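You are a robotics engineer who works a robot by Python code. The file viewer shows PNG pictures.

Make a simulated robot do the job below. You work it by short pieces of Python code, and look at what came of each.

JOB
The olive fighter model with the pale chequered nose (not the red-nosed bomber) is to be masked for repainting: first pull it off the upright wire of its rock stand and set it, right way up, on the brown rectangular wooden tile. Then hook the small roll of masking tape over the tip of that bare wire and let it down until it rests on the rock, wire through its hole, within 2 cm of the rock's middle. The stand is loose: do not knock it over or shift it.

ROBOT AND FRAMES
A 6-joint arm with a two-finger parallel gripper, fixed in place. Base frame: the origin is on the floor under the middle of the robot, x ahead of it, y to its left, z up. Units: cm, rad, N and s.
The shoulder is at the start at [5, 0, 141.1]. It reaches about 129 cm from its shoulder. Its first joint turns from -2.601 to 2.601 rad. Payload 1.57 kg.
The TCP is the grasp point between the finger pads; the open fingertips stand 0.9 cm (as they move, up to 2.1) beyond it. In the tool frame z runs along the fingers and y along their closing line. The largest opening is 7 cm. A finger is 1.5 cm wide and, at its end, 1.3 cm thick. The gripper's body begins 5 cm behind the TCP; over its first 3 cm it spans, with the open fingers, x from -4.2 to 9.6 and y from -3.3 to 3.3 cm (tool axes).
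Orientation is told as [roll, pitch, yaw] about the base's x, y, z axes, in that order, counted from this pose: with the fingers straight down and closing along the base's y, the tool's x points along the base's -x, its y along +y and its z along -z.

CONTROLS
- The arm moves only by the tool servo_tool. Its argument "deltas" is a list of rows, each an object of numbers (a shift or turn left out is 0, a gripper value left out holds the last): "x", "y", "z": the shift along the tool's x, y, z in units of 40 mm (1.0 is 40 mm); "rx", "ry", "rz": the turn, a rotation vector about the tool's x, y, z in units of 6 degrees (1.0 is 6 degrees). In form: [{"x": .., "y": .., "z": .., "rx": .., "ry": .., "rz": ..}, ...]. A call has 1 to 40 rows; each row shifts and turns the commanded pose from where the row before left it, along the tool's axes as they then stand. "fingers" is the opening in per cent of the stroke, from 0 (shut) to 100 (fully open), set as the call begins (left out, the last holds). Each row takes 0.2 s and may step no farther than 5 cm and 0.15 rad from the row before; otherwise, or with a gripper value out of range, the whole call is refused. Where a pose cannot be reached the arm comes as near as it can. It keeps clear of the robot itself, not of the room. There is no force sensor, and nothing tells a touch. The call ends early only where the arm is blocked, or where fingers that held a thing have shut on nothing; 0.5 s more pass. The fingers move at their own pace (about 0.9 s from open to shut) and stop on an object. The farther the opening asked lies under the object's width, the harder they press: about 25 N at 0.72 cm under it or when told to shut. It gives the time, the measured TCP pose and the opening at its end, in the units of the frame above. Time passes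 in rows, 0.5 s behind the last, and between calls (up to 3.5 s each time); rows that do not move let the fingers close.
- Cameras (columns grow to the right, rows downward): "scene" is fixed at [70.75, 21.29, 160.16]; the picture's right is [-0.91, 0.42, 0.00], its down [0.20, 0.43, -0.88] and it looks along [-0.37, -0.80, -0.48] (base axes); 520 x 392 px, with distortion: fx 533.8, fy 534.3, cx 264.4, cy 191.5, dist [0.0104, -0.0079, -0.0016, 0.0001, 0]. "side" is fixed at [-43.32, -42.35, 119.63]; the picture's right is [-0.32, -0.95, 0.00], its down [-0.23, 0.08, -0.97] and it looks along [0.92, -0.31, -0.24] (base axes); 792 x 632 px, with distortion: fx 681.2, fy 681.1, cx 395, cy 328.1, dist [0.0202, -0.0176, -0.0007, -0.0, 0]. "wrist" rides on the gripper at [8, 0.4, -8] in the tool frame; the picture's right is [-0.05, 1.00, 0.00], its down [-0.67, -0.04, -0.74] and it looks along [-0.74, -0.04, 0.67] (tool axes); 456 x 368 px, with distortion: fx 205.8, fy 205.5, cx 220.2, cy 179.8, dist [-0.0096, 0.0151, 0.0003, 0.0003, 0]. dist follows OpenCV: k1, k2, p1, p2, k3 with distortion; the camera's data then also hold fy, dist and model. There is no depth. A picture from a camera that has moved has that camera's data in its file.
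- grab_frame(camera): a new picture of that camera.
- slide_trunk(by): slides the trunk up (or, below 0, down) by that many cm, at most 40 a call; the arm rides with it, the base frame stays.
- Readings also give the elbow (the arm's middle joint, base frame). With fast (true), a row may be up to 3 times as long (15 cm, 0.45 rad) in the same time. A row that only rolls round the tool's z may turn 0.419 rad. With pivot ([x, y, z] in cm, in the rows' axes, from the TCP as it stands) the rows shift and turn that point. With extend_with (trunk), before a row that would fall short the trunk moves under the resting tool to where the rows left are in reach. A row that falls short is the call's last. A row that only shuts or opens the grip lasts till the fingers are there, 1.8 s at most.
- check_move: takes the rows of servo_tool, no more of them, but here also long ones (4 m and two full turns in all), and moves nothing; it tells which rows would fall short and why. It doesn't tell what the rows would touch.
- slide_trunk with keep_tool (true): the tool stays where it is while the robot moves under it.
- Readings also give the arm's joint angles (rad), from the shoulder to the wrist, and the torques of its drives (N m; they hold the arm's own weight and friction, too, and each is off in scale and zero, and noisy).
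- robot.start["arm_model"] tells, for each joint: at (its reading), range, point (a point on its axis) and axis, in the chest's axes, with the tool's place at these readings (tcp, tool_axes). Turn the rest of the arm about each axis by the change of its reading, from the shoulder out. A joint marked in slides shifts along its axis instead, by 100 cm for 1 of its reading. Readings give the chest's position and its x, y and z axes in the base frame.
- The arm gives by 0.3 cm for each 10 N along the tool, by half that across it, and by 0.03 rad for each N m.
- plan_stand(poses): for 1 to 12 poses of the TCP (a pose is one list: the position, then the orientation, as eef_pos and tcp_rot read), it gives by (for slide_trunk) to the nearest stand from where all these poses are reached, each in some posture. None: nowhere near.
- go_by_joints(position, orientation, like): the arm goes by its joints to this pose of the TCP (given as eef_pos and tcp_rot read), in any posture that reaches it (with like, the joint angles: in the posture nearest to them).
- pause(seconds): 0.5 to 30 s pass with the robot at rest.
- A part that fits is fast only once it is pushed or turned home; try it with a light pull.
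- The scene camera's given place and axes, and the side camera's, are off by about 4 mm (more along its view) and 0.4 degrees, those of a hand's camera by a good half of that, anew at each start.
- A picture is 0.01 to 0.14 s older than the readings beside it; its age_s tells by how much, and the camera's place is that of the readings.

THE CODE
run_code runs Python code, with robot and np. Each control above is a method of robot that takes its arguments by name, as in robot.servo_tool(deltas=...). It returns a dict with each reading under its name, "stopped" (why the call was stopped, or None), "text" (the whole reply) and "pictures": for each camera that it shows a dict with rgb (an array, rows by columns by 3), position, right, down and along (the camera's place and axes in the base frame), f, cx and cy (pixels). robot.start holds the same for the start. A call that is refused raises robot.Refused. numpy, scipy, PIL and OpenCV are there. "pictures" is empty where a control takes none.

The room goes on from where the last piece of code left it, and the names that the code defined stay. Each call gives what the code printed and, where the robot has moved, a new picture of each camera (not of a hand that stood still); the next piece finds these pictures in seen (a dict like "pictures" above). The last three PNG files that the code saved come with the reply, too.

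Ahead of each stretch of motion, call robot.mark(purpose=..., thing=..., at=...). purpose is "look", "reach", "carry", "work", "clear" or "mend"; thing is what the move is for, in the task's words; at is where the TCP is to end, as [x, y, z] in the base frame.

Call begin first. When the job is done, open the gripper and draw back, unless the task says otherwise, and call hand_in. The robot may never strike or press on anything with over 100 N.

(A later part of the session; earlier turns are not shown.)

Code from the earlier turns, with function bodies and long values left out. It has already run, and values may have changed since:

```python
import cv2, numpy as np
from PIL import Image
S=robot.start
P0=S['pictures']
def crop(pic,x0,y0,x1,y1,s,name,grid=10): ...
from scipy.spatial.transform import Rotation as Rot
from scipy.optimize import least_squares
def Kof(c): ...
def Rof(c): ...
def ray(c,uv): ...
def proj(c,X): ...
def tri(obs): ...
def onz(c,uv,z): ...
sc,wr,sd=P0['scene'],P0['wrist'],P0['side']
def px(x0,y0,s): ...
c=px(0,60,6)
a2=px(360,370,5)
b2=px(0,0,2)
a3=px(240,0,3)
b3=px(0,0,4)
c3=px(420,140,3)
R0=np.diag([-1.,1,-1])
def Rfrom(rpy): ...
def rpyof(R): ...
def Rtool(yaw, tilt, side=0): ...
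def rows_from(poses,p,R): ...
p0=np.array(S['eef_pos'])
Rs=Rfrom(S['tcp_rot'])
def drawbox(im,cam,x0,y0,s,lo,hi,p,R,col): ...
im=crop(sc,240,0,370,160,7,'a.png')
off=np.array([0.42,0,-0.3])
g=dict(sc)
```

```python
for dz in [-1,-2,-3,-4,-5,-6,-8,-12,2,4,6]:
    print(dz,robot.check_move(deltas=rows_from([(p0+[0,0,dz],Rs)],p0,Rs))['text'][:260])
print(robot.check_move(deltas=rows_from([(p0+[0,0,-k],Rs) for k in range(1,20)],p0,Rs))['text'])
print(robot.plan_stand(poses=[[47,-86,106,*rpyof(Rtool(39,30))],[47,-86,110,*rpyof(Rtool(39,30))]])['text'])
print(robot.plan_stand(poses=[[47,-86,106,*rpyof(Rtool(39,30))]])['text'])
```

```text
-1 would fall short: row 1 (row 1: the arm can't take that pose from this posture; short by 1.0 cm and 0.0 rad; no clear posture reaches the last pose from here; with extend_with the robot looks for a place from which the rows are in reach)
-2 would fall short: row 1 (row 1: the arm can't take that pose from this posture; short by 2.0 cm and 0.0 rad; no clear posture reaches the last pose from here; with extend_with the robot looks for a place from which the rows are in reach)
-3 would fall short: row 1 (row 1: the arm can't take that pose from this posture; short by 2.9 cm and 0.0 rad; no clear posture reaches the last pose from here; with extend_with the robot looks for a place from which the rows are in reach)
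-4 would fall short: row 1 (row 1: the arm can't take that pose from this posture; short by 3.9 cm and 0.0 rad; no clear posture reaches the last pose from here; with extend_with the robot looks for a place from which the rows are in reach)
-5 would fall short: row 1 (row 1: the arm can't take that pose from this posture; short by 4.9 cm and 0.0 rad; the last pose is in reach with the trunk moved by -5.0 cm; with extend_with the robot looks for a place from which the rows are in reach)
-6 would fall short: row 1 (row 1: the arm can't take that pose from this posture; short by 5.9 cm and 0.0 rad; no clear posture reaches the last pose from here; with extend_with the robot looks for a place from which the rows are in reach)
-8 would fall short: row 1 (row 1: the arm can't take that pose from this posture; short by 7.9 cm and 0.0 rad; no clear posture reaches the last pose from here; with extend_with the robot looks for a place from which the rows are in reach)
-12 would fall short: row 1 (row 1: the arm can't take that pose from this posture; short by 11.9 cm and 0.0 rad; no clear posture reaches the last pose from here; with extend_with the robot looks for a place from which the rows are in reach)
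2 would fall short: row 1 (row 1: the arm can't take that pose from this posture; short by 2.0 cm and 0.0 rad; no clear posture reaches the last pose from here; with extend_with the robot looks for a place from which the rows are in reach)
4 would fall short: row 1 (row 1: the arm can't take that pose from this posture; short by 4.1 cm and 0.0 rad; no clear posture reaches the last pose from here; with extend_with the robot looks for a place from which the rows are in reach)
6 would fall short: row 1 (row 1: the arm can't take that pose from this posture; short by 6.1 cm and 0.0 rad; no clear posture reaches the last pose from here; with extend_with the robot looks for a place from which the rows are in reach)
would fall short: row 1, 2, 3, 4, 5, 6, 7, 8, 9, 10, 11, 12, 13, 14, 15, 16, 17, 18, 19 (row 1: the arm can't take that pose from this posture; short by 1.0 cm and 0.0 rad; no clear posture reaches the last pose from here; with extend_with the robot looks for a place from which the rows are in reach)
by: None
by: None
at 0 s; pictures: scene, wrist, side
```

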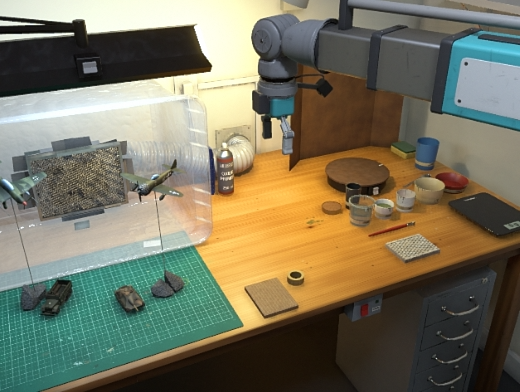

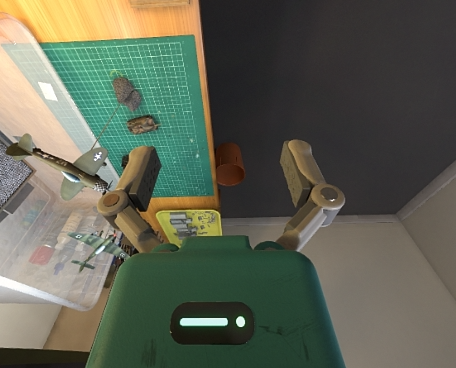

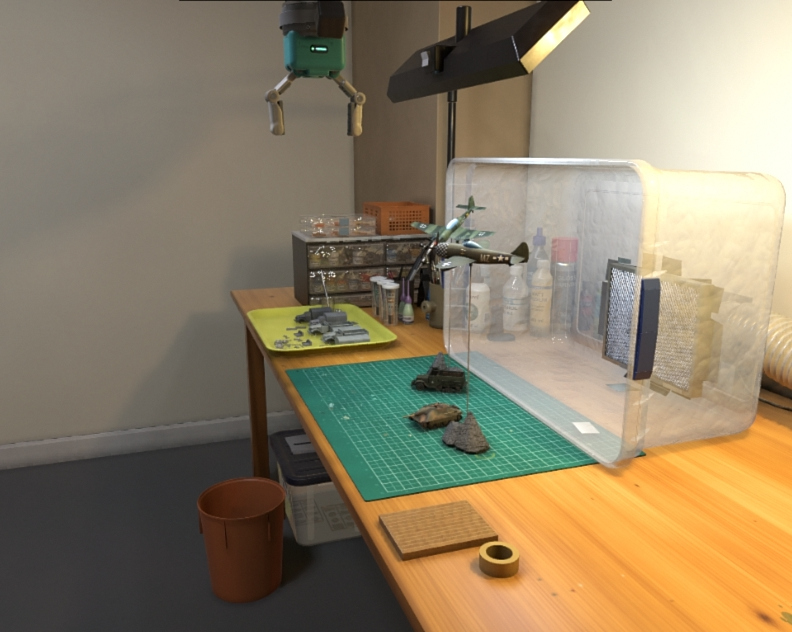

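```python
LW=18.61
cur=S; LOG=[]
def pose(r=None):
    r=r or cur
    return np.array(r['eef_pos'],float),Rfrom(r['tcp_rot'])
def snap(tag,r=None):
    pics={k:robot.grab_frame(camera=k)['pictures'][k] for k in ('scene','side','wrist')}
    p,R=pose(); LOG.append(dict(tag=tag,p=p,R=R,r=cur,**pics)); return LOG[-1]
LOG.append(dict(tag='start',p=p0,R=Rs,r=S,**P0))
def show(r):
    print({k:r[k] for k in ('stopped','t','eef_pos','tcp_rot','width','joint angles','joint torques','chest position')})
def trunk(by):
    global cur
    cur=robot.slide_trunk(by=float(by)); show(cur); return cur
def plan_level(xy,R1,step=2.5,astep=0.09,via=None,nmin=2):
    # TCP goes to xy with orientation R1; the wrist centre keeps its height
    p,R=pose(); W0=p-R[:,2]*LW
    W1=np.array([xy[0],xy[1],0.])-R1[:,2]*LW; W1[2]=W0[2]
    w=Rot.from_matrix(R.T@R1).as_rotvec()
    M=(W0+W1)/2 if via is None else np.array([via[0],via[1],W0[2]])
    def at(s):
        Q=R@Rot.from_rotvec(w*s).as_matrix(); W=(1-s)**2*W0+2*s*(1-s)*M+s*s*W1
        return W+Q[:,2]*LW,Q
    for n in range(nmin,41):
        t=np.arange(n+1)/n; s=0.35*t+0.65*(3*t*t-2*t**3)
        ps=[at(k) for k in s]
        if max(np.linalg.norm(ps[i+1][0]-ps[i][0]) for i in range(n))<=step and np.linalg.norm(w)*np.diff(s).max()<=astep: break
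    return rows_from(ps[1:],p,R),ps
def level(xy,R1,fingers=None,**k):
    global cur
    rows,ps=plan_level(xy,R1,**k)
    kw={} if fingers is None else dict(fingers=fingers)
    cur=robot.servo_tool(deltas=rows,**kw); show(cur); print(len(rows),'rows; aim',ps[-1][0],rpyof(R1)); return cur
robot.mark(purpose='reach',thing='olive fighter model',at=[43.5,-80.5,111])
trunk(-14.8)
snap('low')
rows,ps=plan_level([43.5,-80.5],Rtool(39,35))
print(len(rows),ps[-1][0],robot.check_move(deltas=rows)['text'])
```

```text
{'stopped': None, 't': 2.2, 'eef_pos': [30.27, -58.83, 107.64], 'tcp_rot': [0.002, 0.0, -0.002], 'width': 6.96, 'joint angles': [1.164, 0.0, 0.084, 0.077, 0.0, -1.571, -1.164], 'joint torques': [0.37, 0.0, -0.05, 0.08, -0.04, -0.01, -0.01], 'chest position': [-0.02, 0.04, 126.42]}
14 [ 43.5   -80.5   111.006] every row is in reach
at 2 s; pictures: scene, wrist, side
```

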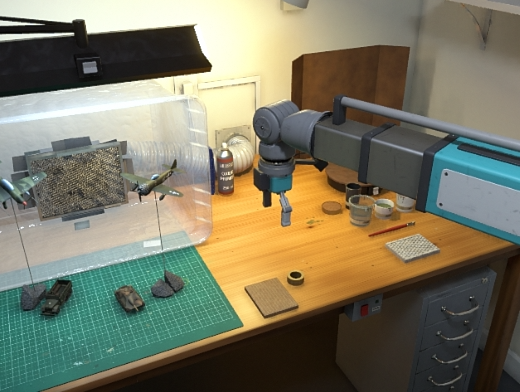

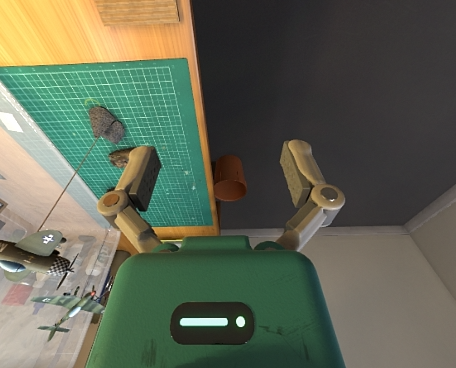

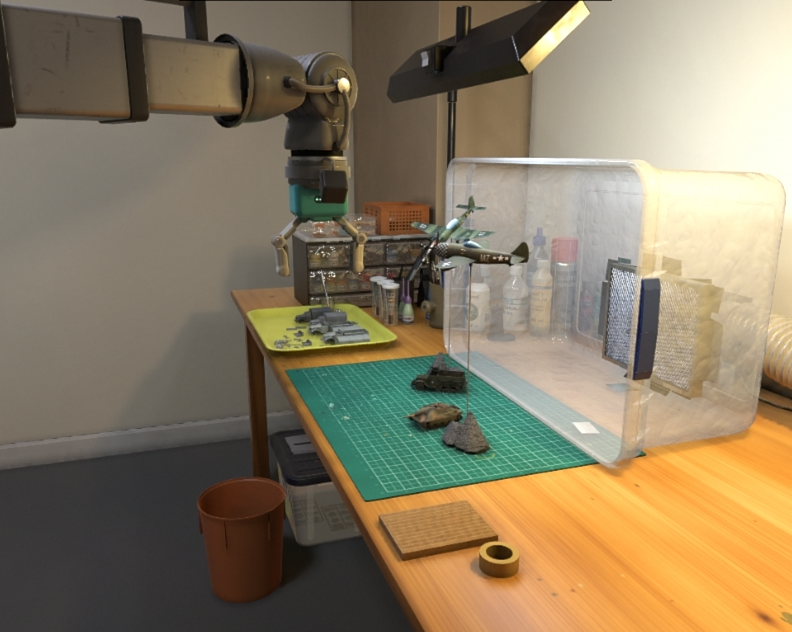

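```python
level([43.5,-80.5],Rtool(39,35),fingers=60)
L=snap('way1')
crop(L['wrist'],0,0,300,260,4,'a.png')
crop(L['side'],330,0,560,300,4,'b.png')
```

```text
{'stopped': None, 't': 5.5, 'eef_pos': [43.52, -80.53, 111.19], 'tcp_rot': [-0.002, 0.616, 0.683], 'width': 4.19, 'joint angles': [1.005, 0.0, 0.199, 0.194, -0.613, -1.501, -1.667], 'joint torques': [-0.14, 0.0, -0.14, -0.21, -0.87, 0.15, 0.06], 'chest position': [-0.03, 0.06, 126.43]}
14 rows; aim [ 43.5   -80.5   111.006] [0.    0.611 0.681]
at 5 s; pictures: scene, wrist, side, a.png, b.png
```

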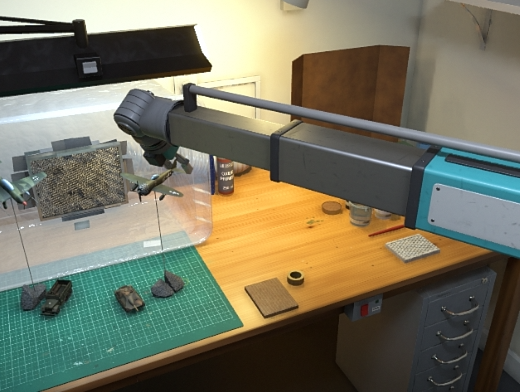

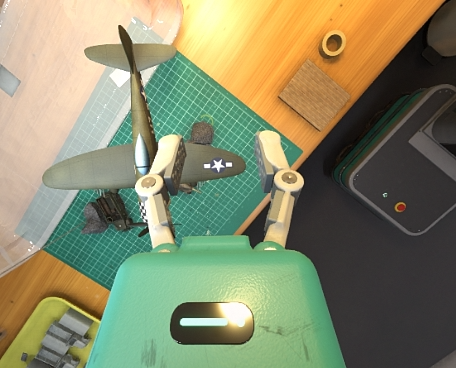

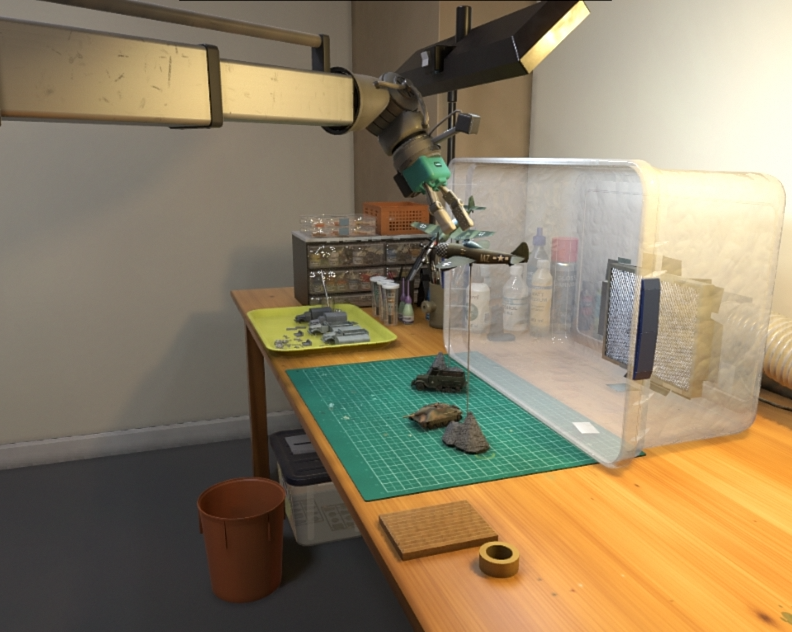

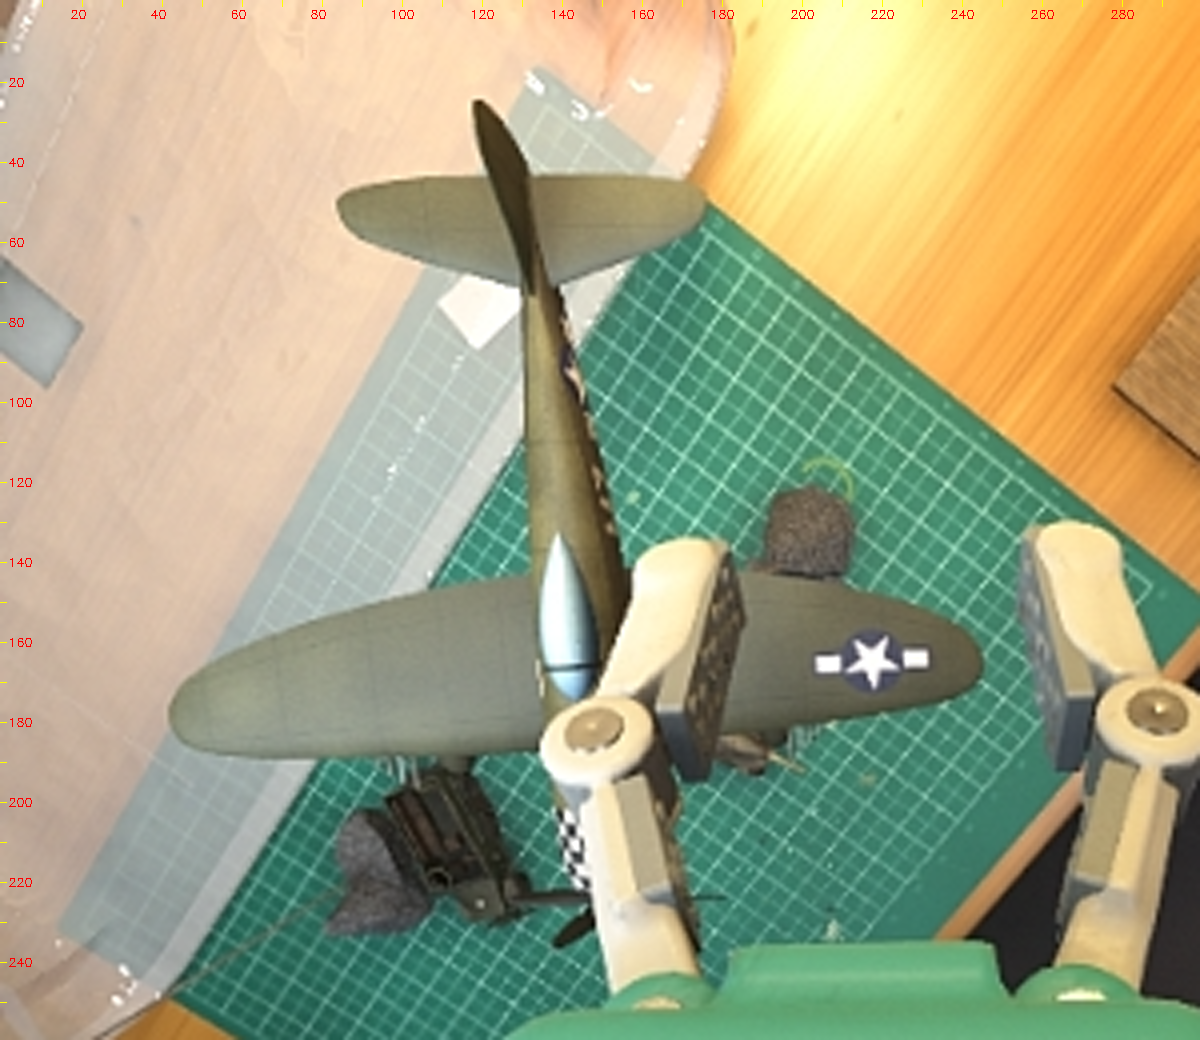

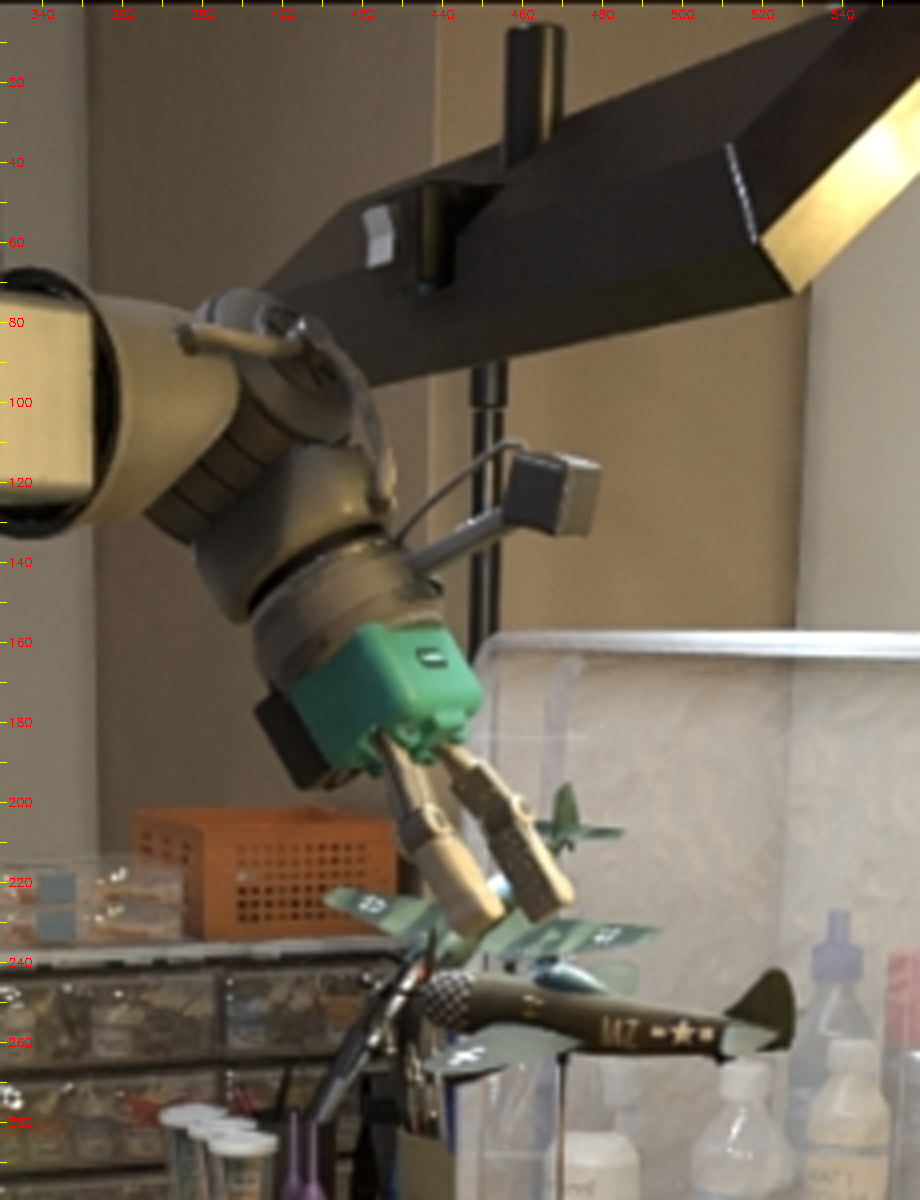

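```python
w1=LOG[1]['wrist'];w2=LOG[2]['wrist']
crop(w2,260,20,370,170,7,'a.png',grid=5)
crop(w1,0,0,200,160,6,'b.png')
crop(w1,0,190,230,300,5,'c.png')
```

```text
at 5 s; pictures: a.png, b.png, c.png
```

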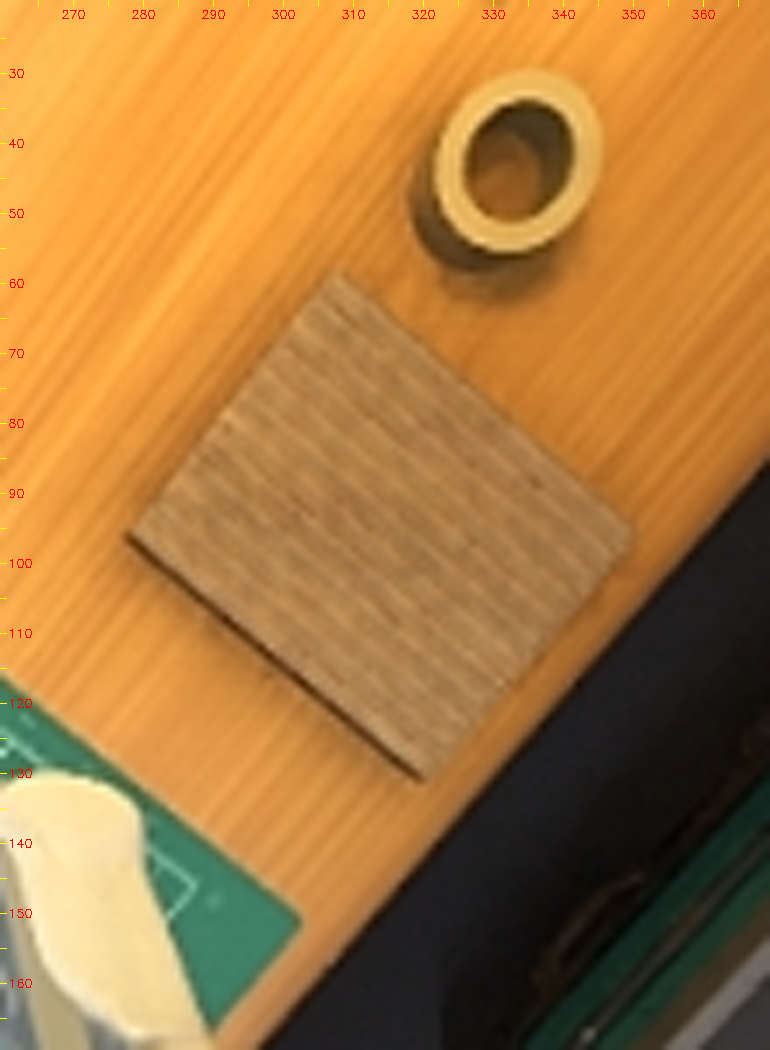

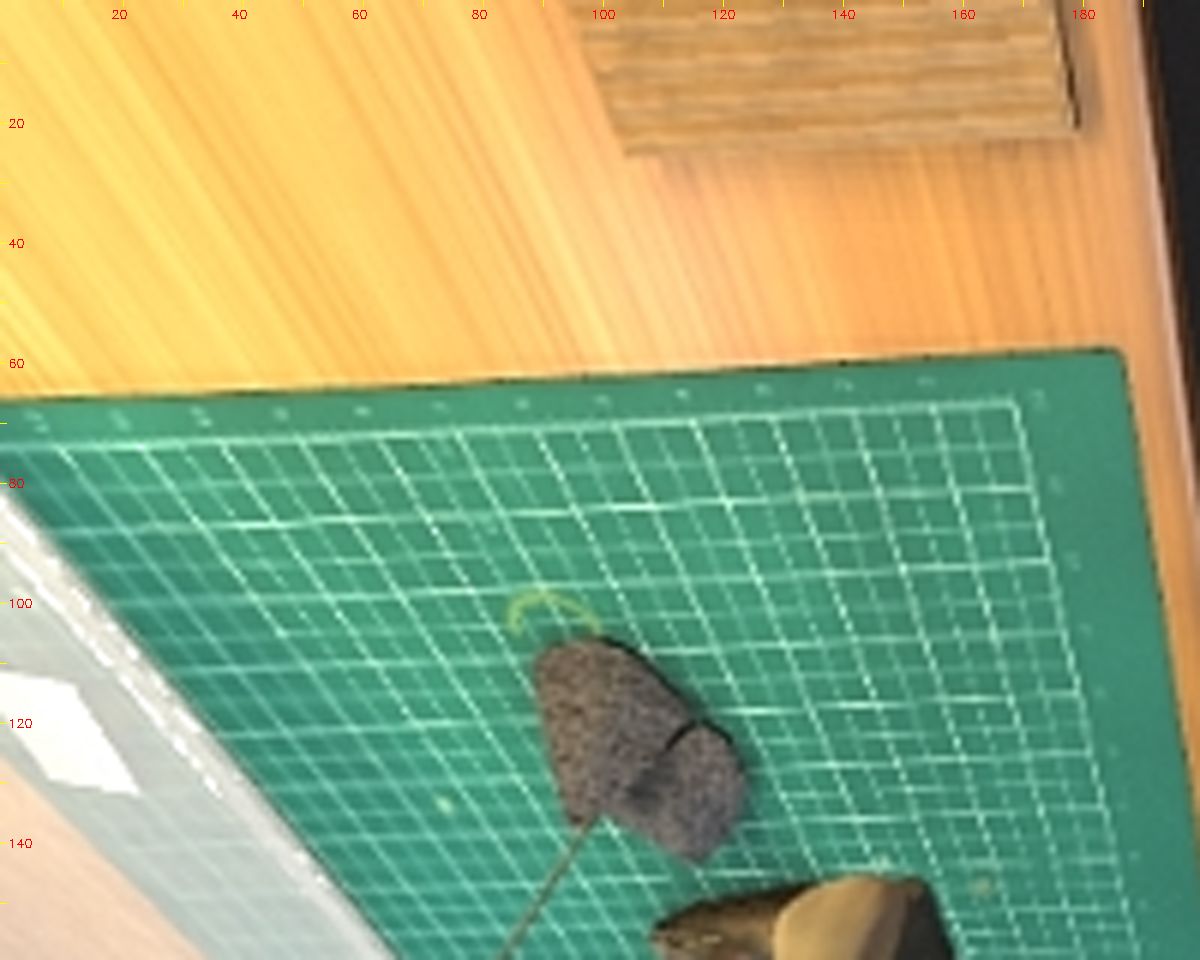

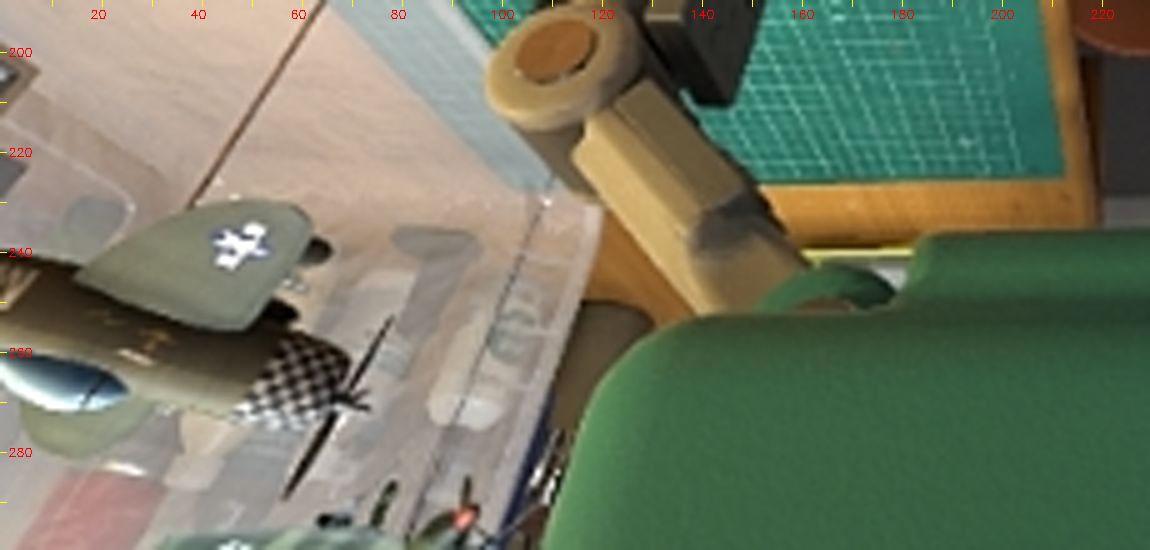

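```python
crop(sd,275,340,660,510,4,'a.png')
crop(sc,0,220,260,392,5,'b.png')
crop(wr,0,0,230,210,5,'c.png')
```

```text
at 5 s; pictures: a.png, b.png, c.png
```

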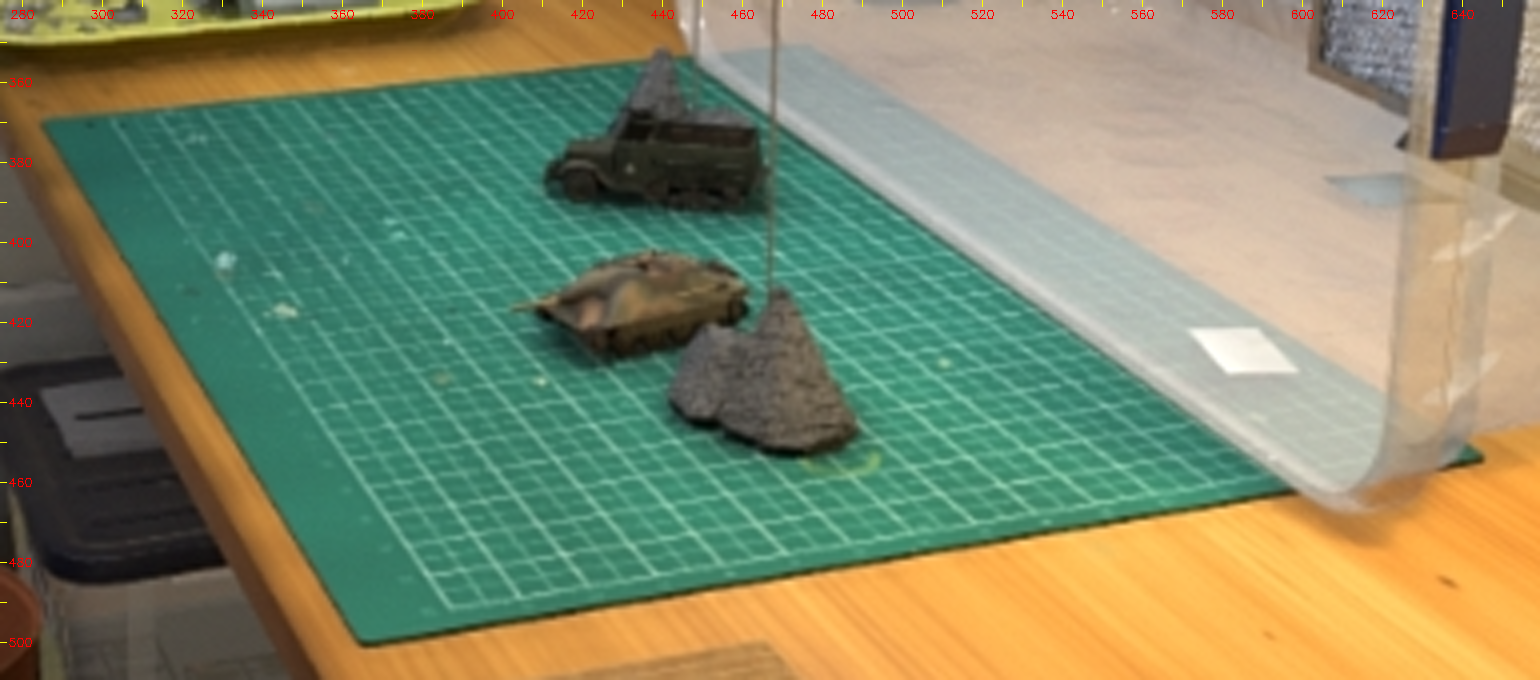

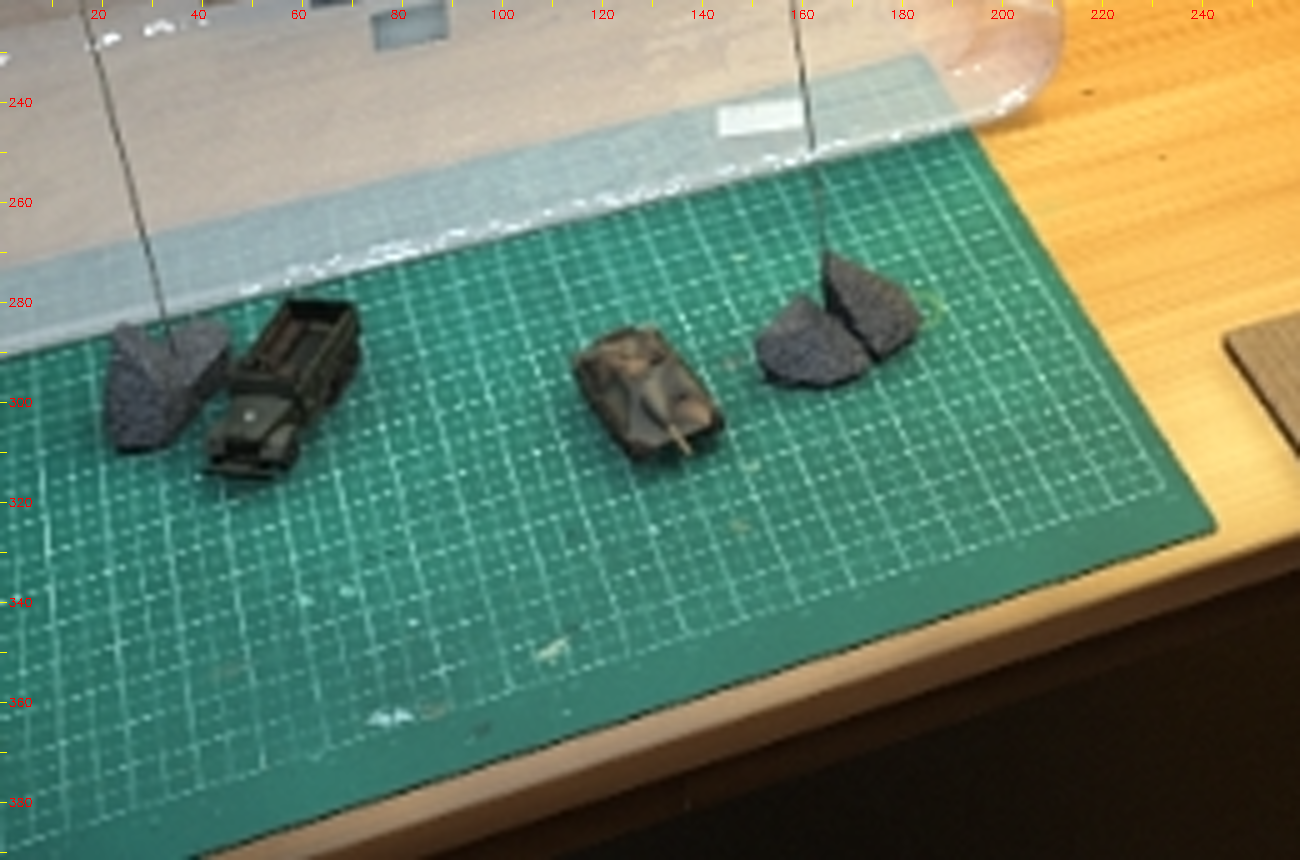

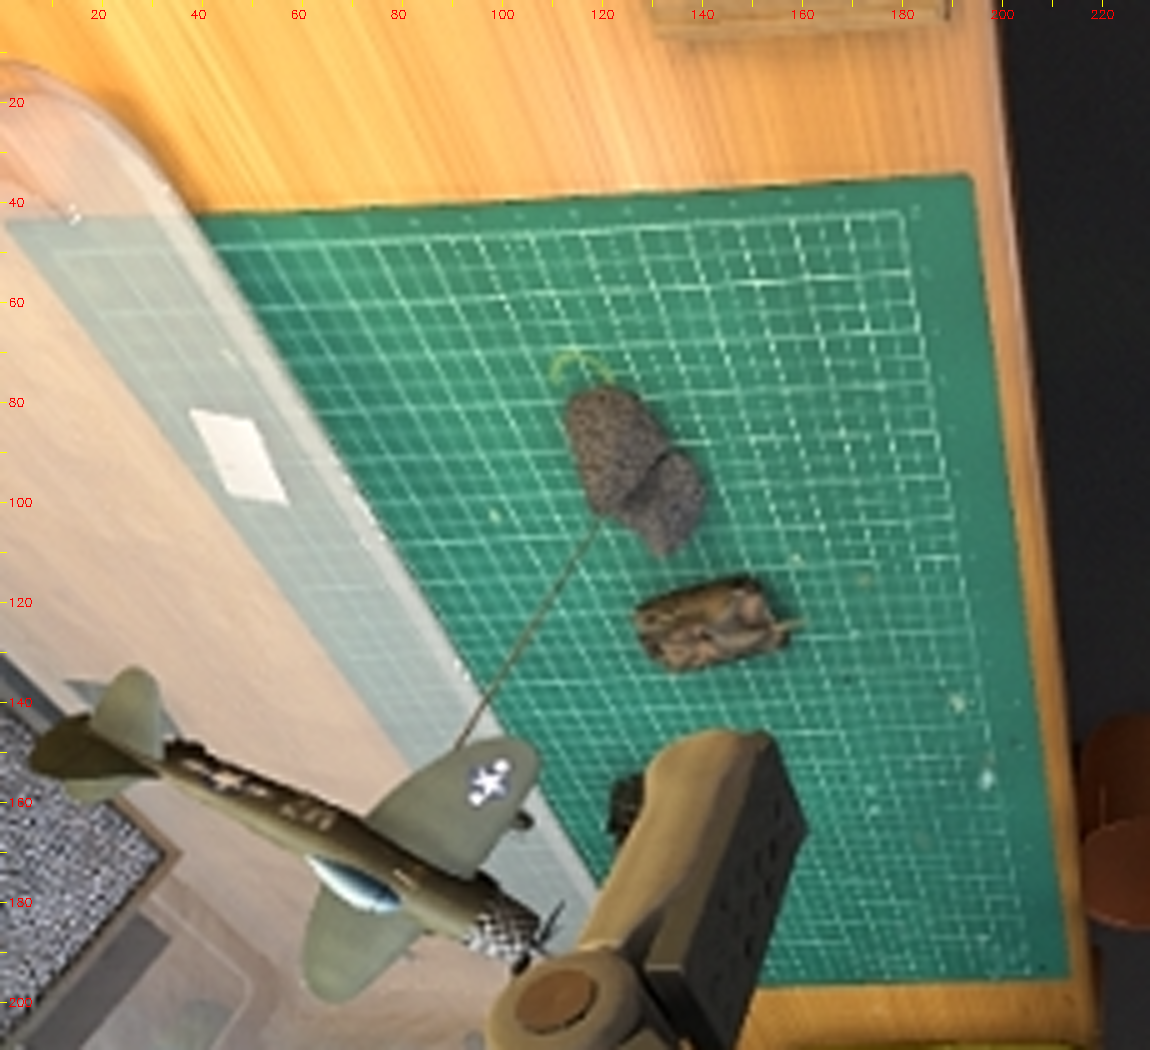

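```python
crop(LOG[1]['side'],260,170,380,290,8,'a.png')
crop(LOG[2]['side'],385,140,495,250,8,'b.png')
crop(LOG[1]['scene'],240,90,340,235,7,'c.png')
```

```text
at 5 s; pictures: a.png, b.png, c.png
```

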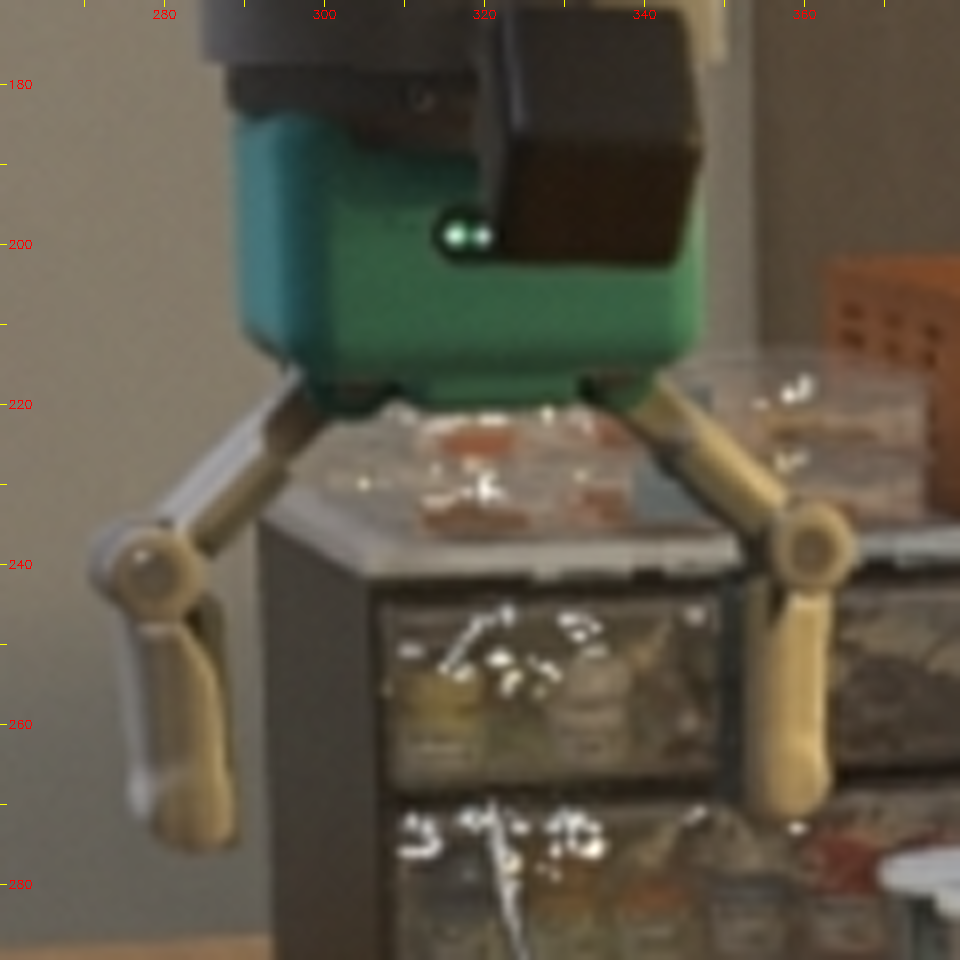

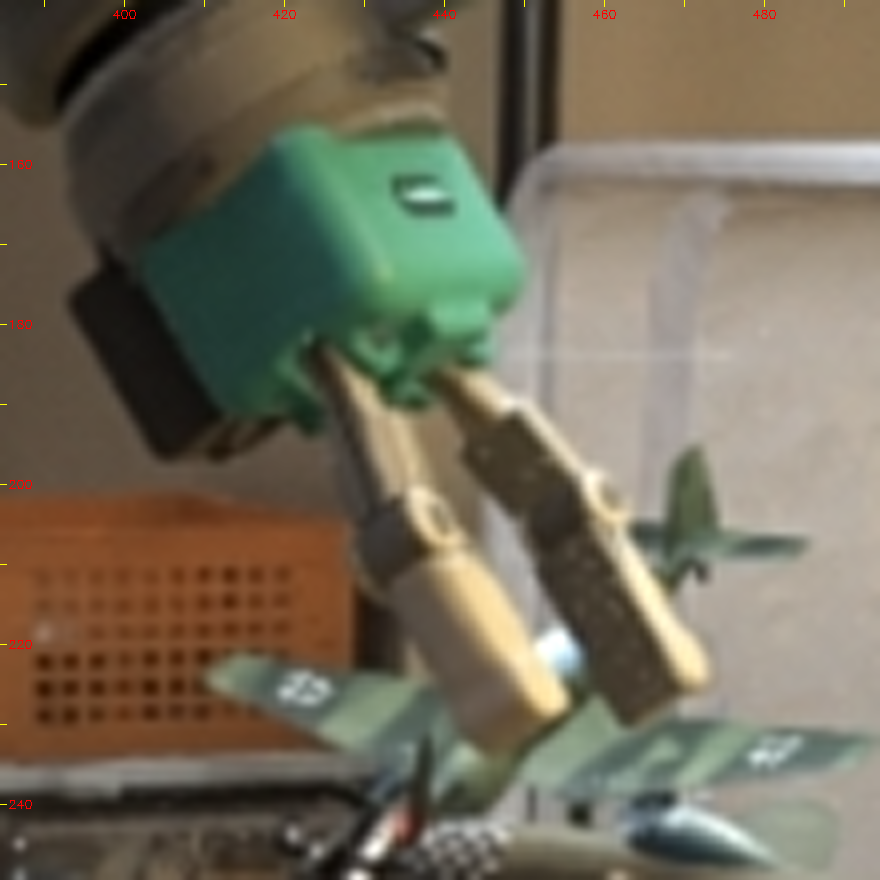

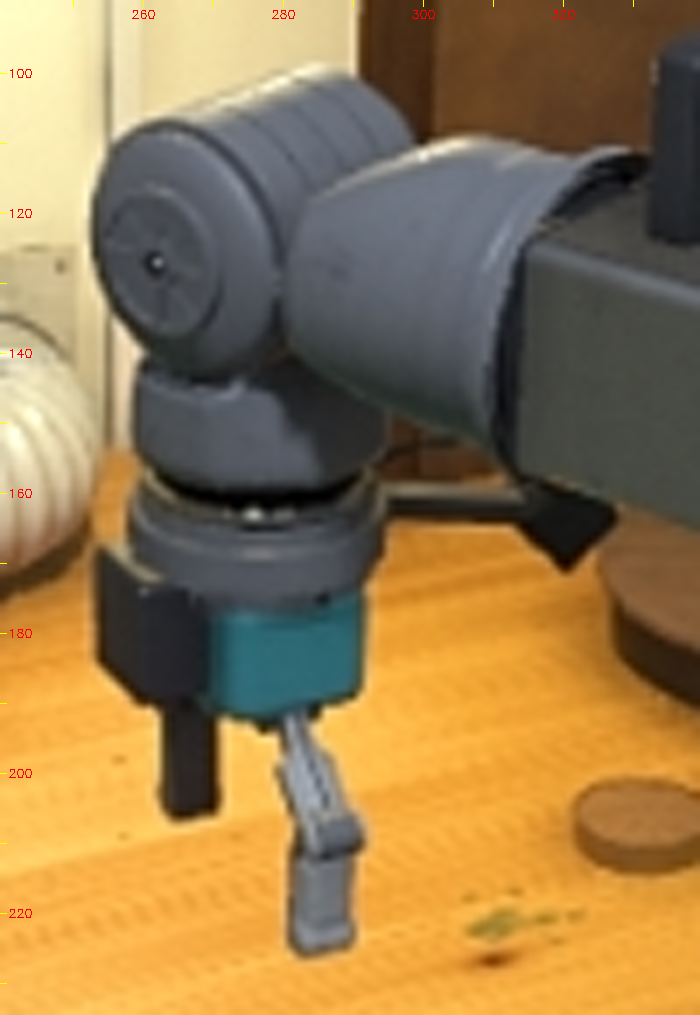

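```python
tA=px(260,20,7); tB=px(0,0,6); tC=px(0,190,5); mS=px(275,340,4); mC=px(0,220,5); m0=px(0,0,5); q2=px(0,0,4)
tS=px(235,260,12); pS=px(415,225,9); pC=px(115,152,14); g0=px(255,0,7); g1=px(260,170,8); g2=px(385,140,8)
OBS={
'gridc':{'side':mS(450,608),'scene':mC(1164,486),0:m0(901,213),1:tB(1014,402),2:tA(196,885)},
'matA':{'side':mS(362,643),'scene':mC(1219,528),0:m0(971,173),1:tB(1124,348),2:tA(304,921)},
'matB':{'side':mS(1486,457),'scene':mC(918,54),0:m0(3,221),2:q2(537,63)},
'matC':{'side':mS(41,121),0:m0(1071,978),1:tC(1065,177)},
'matD':{'side':mS(806,44),2:q2(56,932)},
'spot1':{'side':mS(944,363),'scene':mC(740,257),0:m0(494,515),1:tB(445,804),2:q2(633,497)},
'spot2':{'side':mS(541,381),'scene':mC(752,466),0:m0(797,559),1:tB(880,862)},
'spot3':{'side':mS(443,378),'scene':mC(740,525),0:m0(865,579),1:tB(984,885),2:q2(868,779)},
'spot4':{'side':mS(285,311),'scene':mC(551,651),0:m0(958,703),2:q2(835,931)},
'spot5':{'side':mS(226,261),'scene':mC(390,717),0:m0(987,778)},
'lab1':{'side':mS(1188,329),'scene':mC(719,137),0:m0(289,505),1:tB(141,795),2:q2(478,349)},
'lab2':{'side':mS(1255,327),'scene':mC(718,107),0:m0(231,496),1:tB(52,781),2:q2(437,304)},
'lab3':{'side':mS(1299,372),'scene':mC(802,98),0:m0(190,409)},
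'lab4':{'side':mS(1228,373),'scene':mC(806,127),0:m0(250,419),1:tB(73,683)},
'tile1':{'side':a2(95,733),'scene':tS(358,675),1:tB(1073,134),2:tA(428,778)},
'tile2':{'side':a2(532,651),'scene':tS(116,322),1:tB(626,155),2:tA(129,531)},
'tile3':{'side':a2(690,828),'scene':tS(497,208),2:tA(337,268)},
'tile4':{'side':a2(215,918),'scene':tS(762,540),2:tA(638,531)},
'tape':{'side':a2(696,911),'scene':tS(728,179),2:tA(519,161)},
'wstar':{'side':pS(287,350),'scene':pC(828,570),0:c(587,580),1:tC(241,245),2:q2(872,661)},
'bstar':{'side':pS(768,297),0:c(268,577),2:q2(573,376)},
'fintop':{'side':pS(978,153),'scene':pC(848,97),0:c(36,548),2:q2(478,104)},
'canopy_end':{'side':pS(607,211),0:c(366,667),2:q2(558,533)},
'proptop':{'side':pS(213,58),'scene':pC(315,398),1:tC(284,499)},
'propbot':{'scene':pC(361,702),0:c(678,720),1:tC(392,317)},
'Lroot_te':{'side':pS(545,322),0:c(438,627),1:tC(76,275)},
'lampc':{'side':a3(866,220),'scene':b3(840,286)},
'lampc2':{'side':a3(839,182),'scene':b3(847,262)},
'switch':{'side':a3(553,177),'scene':b3(360,270)},
}
FLAT=['gridc','matA','matB','matC','matD','spot1','spot2','spot3','spot4','spot5']
# tool-fixed points: (name, sign y, shot, cam, uv)
TOBS=[('k100',1,0,'side',g0(123,666)),('k100',-1,0,'side',g0(735,688)),('k100',1,1,'side',g1(151,574)),('k100',-1,1,'side',g1(812,546)),
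('k100',-1,0,'wrist',c(667,841)),('k100',1,0,'wrist',b2(657,389)),
('k60',1,2,'side',g2(436,519)),('k60',-1,2,'side',g2(607,497)),('k60',-1,2,'wrist',q2(594,731)),('k60',1,2,'wrist',q2(1158,711)),
('led',1,0,'side',g0(404,340)),('led',1,1,'side',g1(456,235)),('led',1,0,'wrist',b2(481,643))]
TP0={'k100':[.8,4.7,-3],'k60':[.8,3.3,-2],'led':[2,.7,-8]}
def pert(c,v):
    c=dict(c);M=Rot.from_rotvec(v[3:]).as_matrix()
    c['position']=np.array(c['position'])+v[:3]
    for k in('right','down','along'):c[k]=M@np.array(c[k])
    return c
# nominal mount
ms=[(l['R'].T@(l['wrist']['position']-l['p']),Rof(l['wrist'])@l['R']) for l in LOG]
for m in ms: print(m[0],m[1].ravel())
```

```text
[ 7.941  0.461 -8.209] [-0.051  0.999  0.002 -0.666 -0.032 -0.745 -0.744 -0.039  0.667]
[ 7.911  0.5   -8.149] [-0.051  0.999  0.002 -0.666 -0.032 -0.745 -0.744 -0.04   0.667]
[ 7.801  0.343 -8.09 ] [-0.053  0.999  0.001 -0.665 -0.035 -0.746 -0.745 -0.04   0.666]
at 5 s; pictures: none, as the robot has not moved
```

```python
Mp=np.array([8,0.4,-8.]); MR=Rot.from_matrix(np.mean([m[1] for m in ms],0)).as_matrix()
def shotpose(l):
    Rc=Rot.from_matrix(Rof(l['wrist']).T@MR); R=Rot.concatenate([Rc,Rot.from_matrix(l['R'])]).mean().as_matrix()
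    return (l['p']+l['wrist']['position']-R@Mp)/2,R
def BA(verbose=True):
    global CAM,PT,TP,SP,MOUNT
    names=list(OBS);tn=list(TP0);ns=len(LOG);sp=[shotpose(l) for l in LOG]
    def cam0(k): return {'side':sd,'scene':sc}[k] if isinstance(k,str) else LOG[k]['wrist']
    X0=np.array([tri([(cam0(k),uv) for k,uv in OBS[n].items()])[0] for n in names])
    x0=np.concatenate([np.zeros(18+6*ns),X0.ravel(),np.ravel([TP0[k] for k in tn]),[75.2]])
    def unpack(x):
        C={'scene':pert(sc,x[:6]),'side':pert(sd,x[6:12])};PS=[]
        mp=Mp+x[12:15];mr=MR@Rot.from_rotvec(x[15:18]).as_matrix()
        for i in range(ns):
            v=x[18+6*i:24+6*i];p=sp[i][0]+v[:3];R=Rot.from_rotvec(v[3:]).as_matrix()@sp[i][1];PS.append((p,R))
            cc=dict(LOG[i]['wrist']);cc['position']=p+R@mp;A=mr@R.T;cc['right'],cc['down'],cc['along']=A;C[i]=cc
        o=18+6*ns;X=x[o:o+3*len(names)].reshape(-1,3);T=x[o+3*len(names):-1].reshape(-1,3)
        return C,dict(zip(names,X)),dict(zip(tn,T)),PS,(mp,mr)
    def res(x,rep=False):
        C,X,T,PS,_=unpack(x)
        r=[x[:3]/.35,x[3:6]/.005,x[6:9]/.35,x[9:12]/.005,x[12:15]/.2,x[15:18]/.003]
        for i in range(ns): r+=[x[18+6*i:21+6*i]/.06,x[21+6*i:24+6*i]/.0015]
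        for n in names:
            e={k:proj(C[k],X[n])[0]-uv for k,uv in OBS[n].items()}
            r+=[v/.45 for v in e.values()]
            if rep: print(n,X[n],{k:np.round(v,1).tolist() for k,v in e.items()})
            if n in FLAT: r.append([(X[n][2]-x[-1])/.02])
        for n,sg,i,cm,uv in TOBS:
            e=proj(C[i if cm=='wrist' else cm],PS[i][0]+PS[i][1]@(T[n]*[1,sg,1]))[0]-uv; r.append(e/(.6 if cm=='wrist' else .35))
            if rep: print(n,sg,i,cm,T[n],e)
        return np.concatenate(r)
    s=least_squares(res,x0,loss='soft_l1',f_scale=2,x_scale='jac',max_nfev=30)
    CAM,PT,TP,SP,MOUNT=unpack(s.x)
    if verbose: res(s.x,True)
    print(s.x[:18+6*ns].reshape(-1,6),s.x[-1])
BA()
```

```text
gridc [ 36.427 -68.575  75.284] {'side': [0.1, 0.1], 'scene': [0.1, 0.3], 0: [-0.3, -0.1], 1: [0.1, 0.2], 2: [-0.0, 0.1]}
matA [ 35.131 -65.049  75.277] {'side': [-0.1, -0.0], 'scene': [0.2, -0.2], 0: [0.0, 0.2], 1: [-0.4, 0.2], 2: [0.4, -0.1]}
matB [  35.238 -109.805   75.278] {'side': [-0.2, -0.1], 'scene': [0.5, -0.2], 0: [-0.4, 0.2], 2: [-0.0, 0.2]}
matC [ 94.649 -65.02   75.281] {'side': [0.2, 0.0], 0: [0.1, -0.0], 1: [0.4, 0.1]}
matD [  94.985 -109.765   75.281] {'side': [-0.2, -0.0], 2: [-0.1, -0.2]}
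spot1 [ 49.905 -94.596  75.283] {'side': [0.1, 0.2], 'scene': [0.1, 0.0], 0: [0.0, 0.1], 1: [0.1, 0.1], 2: [0.0, 0.1]}
spot2 [ 53.523 -78.179  75.285] {'side': [0.3, 0.1], 'scene': [-0.0, 0.2], 0: [-0.2, 0.2], 1: [0.5, -0.1]}
spot3 [ 55.04  -74.424  75.285] {'side': [0.0, 0.3], 'scene': [0.0, 0.3], 0: [-0.0, 0.2], 1: [-0.2, 0.3], 2: [0.1, -0.1]}
spot4 [ 64.347 -70.227  75.282] {'side': [-0.1, 0.0], 'scene': [0.2, -0.0], 0: [0.1, -0.1], 2: [-0.4, 0.1]}
spot5 [ 71.203 -69.284  75.279] {'side': [-0.0, -0.1], 'scene': [0.2, -0.0], 0: [-0.0, 0.3]}
lab1 [  48.393 -105.179   76.018] {'side': [-0.1, -0.0], 'scene': [-0.2, -0.3], 0: [-0.1, -0.1], 1: [0.0, -0.3], 2: [-0.1, 0.1]}
lab2 [  47.747 -108.041   76.001] {'side': [-0.0, -0.1], 'scene': [-0.2, 0.1], 0: [-0.2, -0.2], 1: [0.1, 0.0], 2: [0.0, -0.1]}
lab3 [  43.183 -106.974   75.932] {'side': [-0.2, -0.0], 'scene': [-0.2, 0.2], 0: [-0.3, -0.2]}
lab4 [  43.797 -104.033   76.013] {'side': [-0.3, 0.1], 'scene': [-0.4, -0.1], 0: [0.4, -0.0], 1: [-0.6, -0.1]}
tile1 [ 29.81  -65.272  75.821] {'side': [0.1, -0.3], 'scene': [-0.3, 0.0], 1: [0.4, -0.6], 2: [-0.3, 0.2]}
tile2 [ 29.767 -77.182  75.956] {'side': [-0.0, 0.2], 'scene': [-0.1, -0.2], 1: [-0.2, 0.1], 2: [0.2, 0.2]}
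tile3 [ 20.868 -77.157  75.942] {'side': [-0.2, -0.0], 'scene': [0.0, 0.1], 2: [-0.1, -0.3]}
tile4 [ 20.912 -65.276  75.96 ] {'side': [0.1, 0.0], 'scene': [-0.2, 0.1], 2: [0.2, -0.0]}
tape [ 16.456 -75.007  76.825] {'side': [-0.1, 0.0], 'scene': [-0.0, -0.1], 2: [-0.0, -0.1]}
wstar [ 44.71  -80.157 104.666] {'side': [-0.4, -0.0], 'scene': [-0.0, -0.1], 0: [-0.1, -0.3], 1: [0.0, 0.1], 2: [-0.1, -0.1]}
bstar [ 43.645 -88.132 105.315] {'side': [0.5, -0.3], 0: [0.3, -0.2], 2: [0.0, 0.1]}
fintop [ 40.932 -90.371 107.766] {'side': [1.3, 0.1], 'scene': [0.5, 0.0], 0: [0.5, 2.3], 2: [0.2, -0.1]}
canopy_end [ 46.069 -86.417 106.441] {'side': [0.3, -0.2], 0: [0.1, -0.3], 2: [0.0, 0.1]}
proptop [ 51.959 -81.85  108.406] {'side': [-0.2, 0.1], 'scene': [-0.1, 0.2], 1: [-0.2, 0.1]}
propbot [ 51.941 -81.247 103.477] {'scene': [-0.0, -0.1], 0: [-0.0, -0.0], 1: [0.1, -0.0]}
Lroot_te [ 46.262 -85.437 104.617] {'side': [0.1, 0.0], 0: [-0.2, -0.5], 1: [0.3, 0.4]}
lampc [ 33.227 -85.339 128.934] {'side': [-0.1, 0.3], 'scene': [0.1, -0.6]}
lampc2 [ 33.245 -84.081 130.341] {'side': [0.0, -0.1], 'scene': [-0.0, 0.3]}
switch [ 58.021 -81.621 133.393] {'side': [0.0, -0.0], 'scene': [-0.0, 0.0]}
k100 1 0 side [ 0.763  4.581 -2.823] [0.285 0.422]
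k100 -1 0 side [ 0.763  4.581 -2.823] [-0.193 -0.027]
k100 1 1 side [ 0.763  4.581 -2.823] [ 0.209 -0.099]
k100 -1 1 side [ 0.763  4.581 -2.823] [0.066 0.298]
k100 -1 0 wrist [ 0.763  4.581 -2.823] [-0.128  0.353]
k100 1 0 wrist [ 0.763  4.581 -2.823] [0.65  0.161]
k60 1 2 side [ 0.795  3.171 -1.867] [-0.135 -0.02 ]
k60 -1 2 side [ 0.795  3.171 -1.867] [-0.121 -0.036]
k60 -1 2 wrist [ 0.795  3.171 -1.867] [-0.059 -0.488]
k60 1 2 wrist [ 0.795  3.171 -1.867] [-0.048  0.226]
led 1 0 side [ 2.097  0.653 -7.303] [-0.231 -0.327]
led 1 1 side [ 2.097  0.653 -7.303] [-0.221 -0.28 ]
led 1 0 wrist [ 2.097  0.653 -7.303] [-0.287 -0.315]
[[-0.242  0.178  0.009 -0.003  0.002 -0.001]
 [-0.103  0.119 -0.062  0.     0.004 -0.001]
 [-0.331  0.101 -0.01  -0.003  0.002  0.001]
 [ 0.008 -0.041 -0.014 -0.     0.001 -0.   ]
 [ 0.009  0.038  0.042 -0.001 -0.     0.001]
 [-0.007 -0.006 -0.025  0.001 -0.    -0.001]] 75.2815810434081
at 5 s; pictures: none, as the robot has not moved
```

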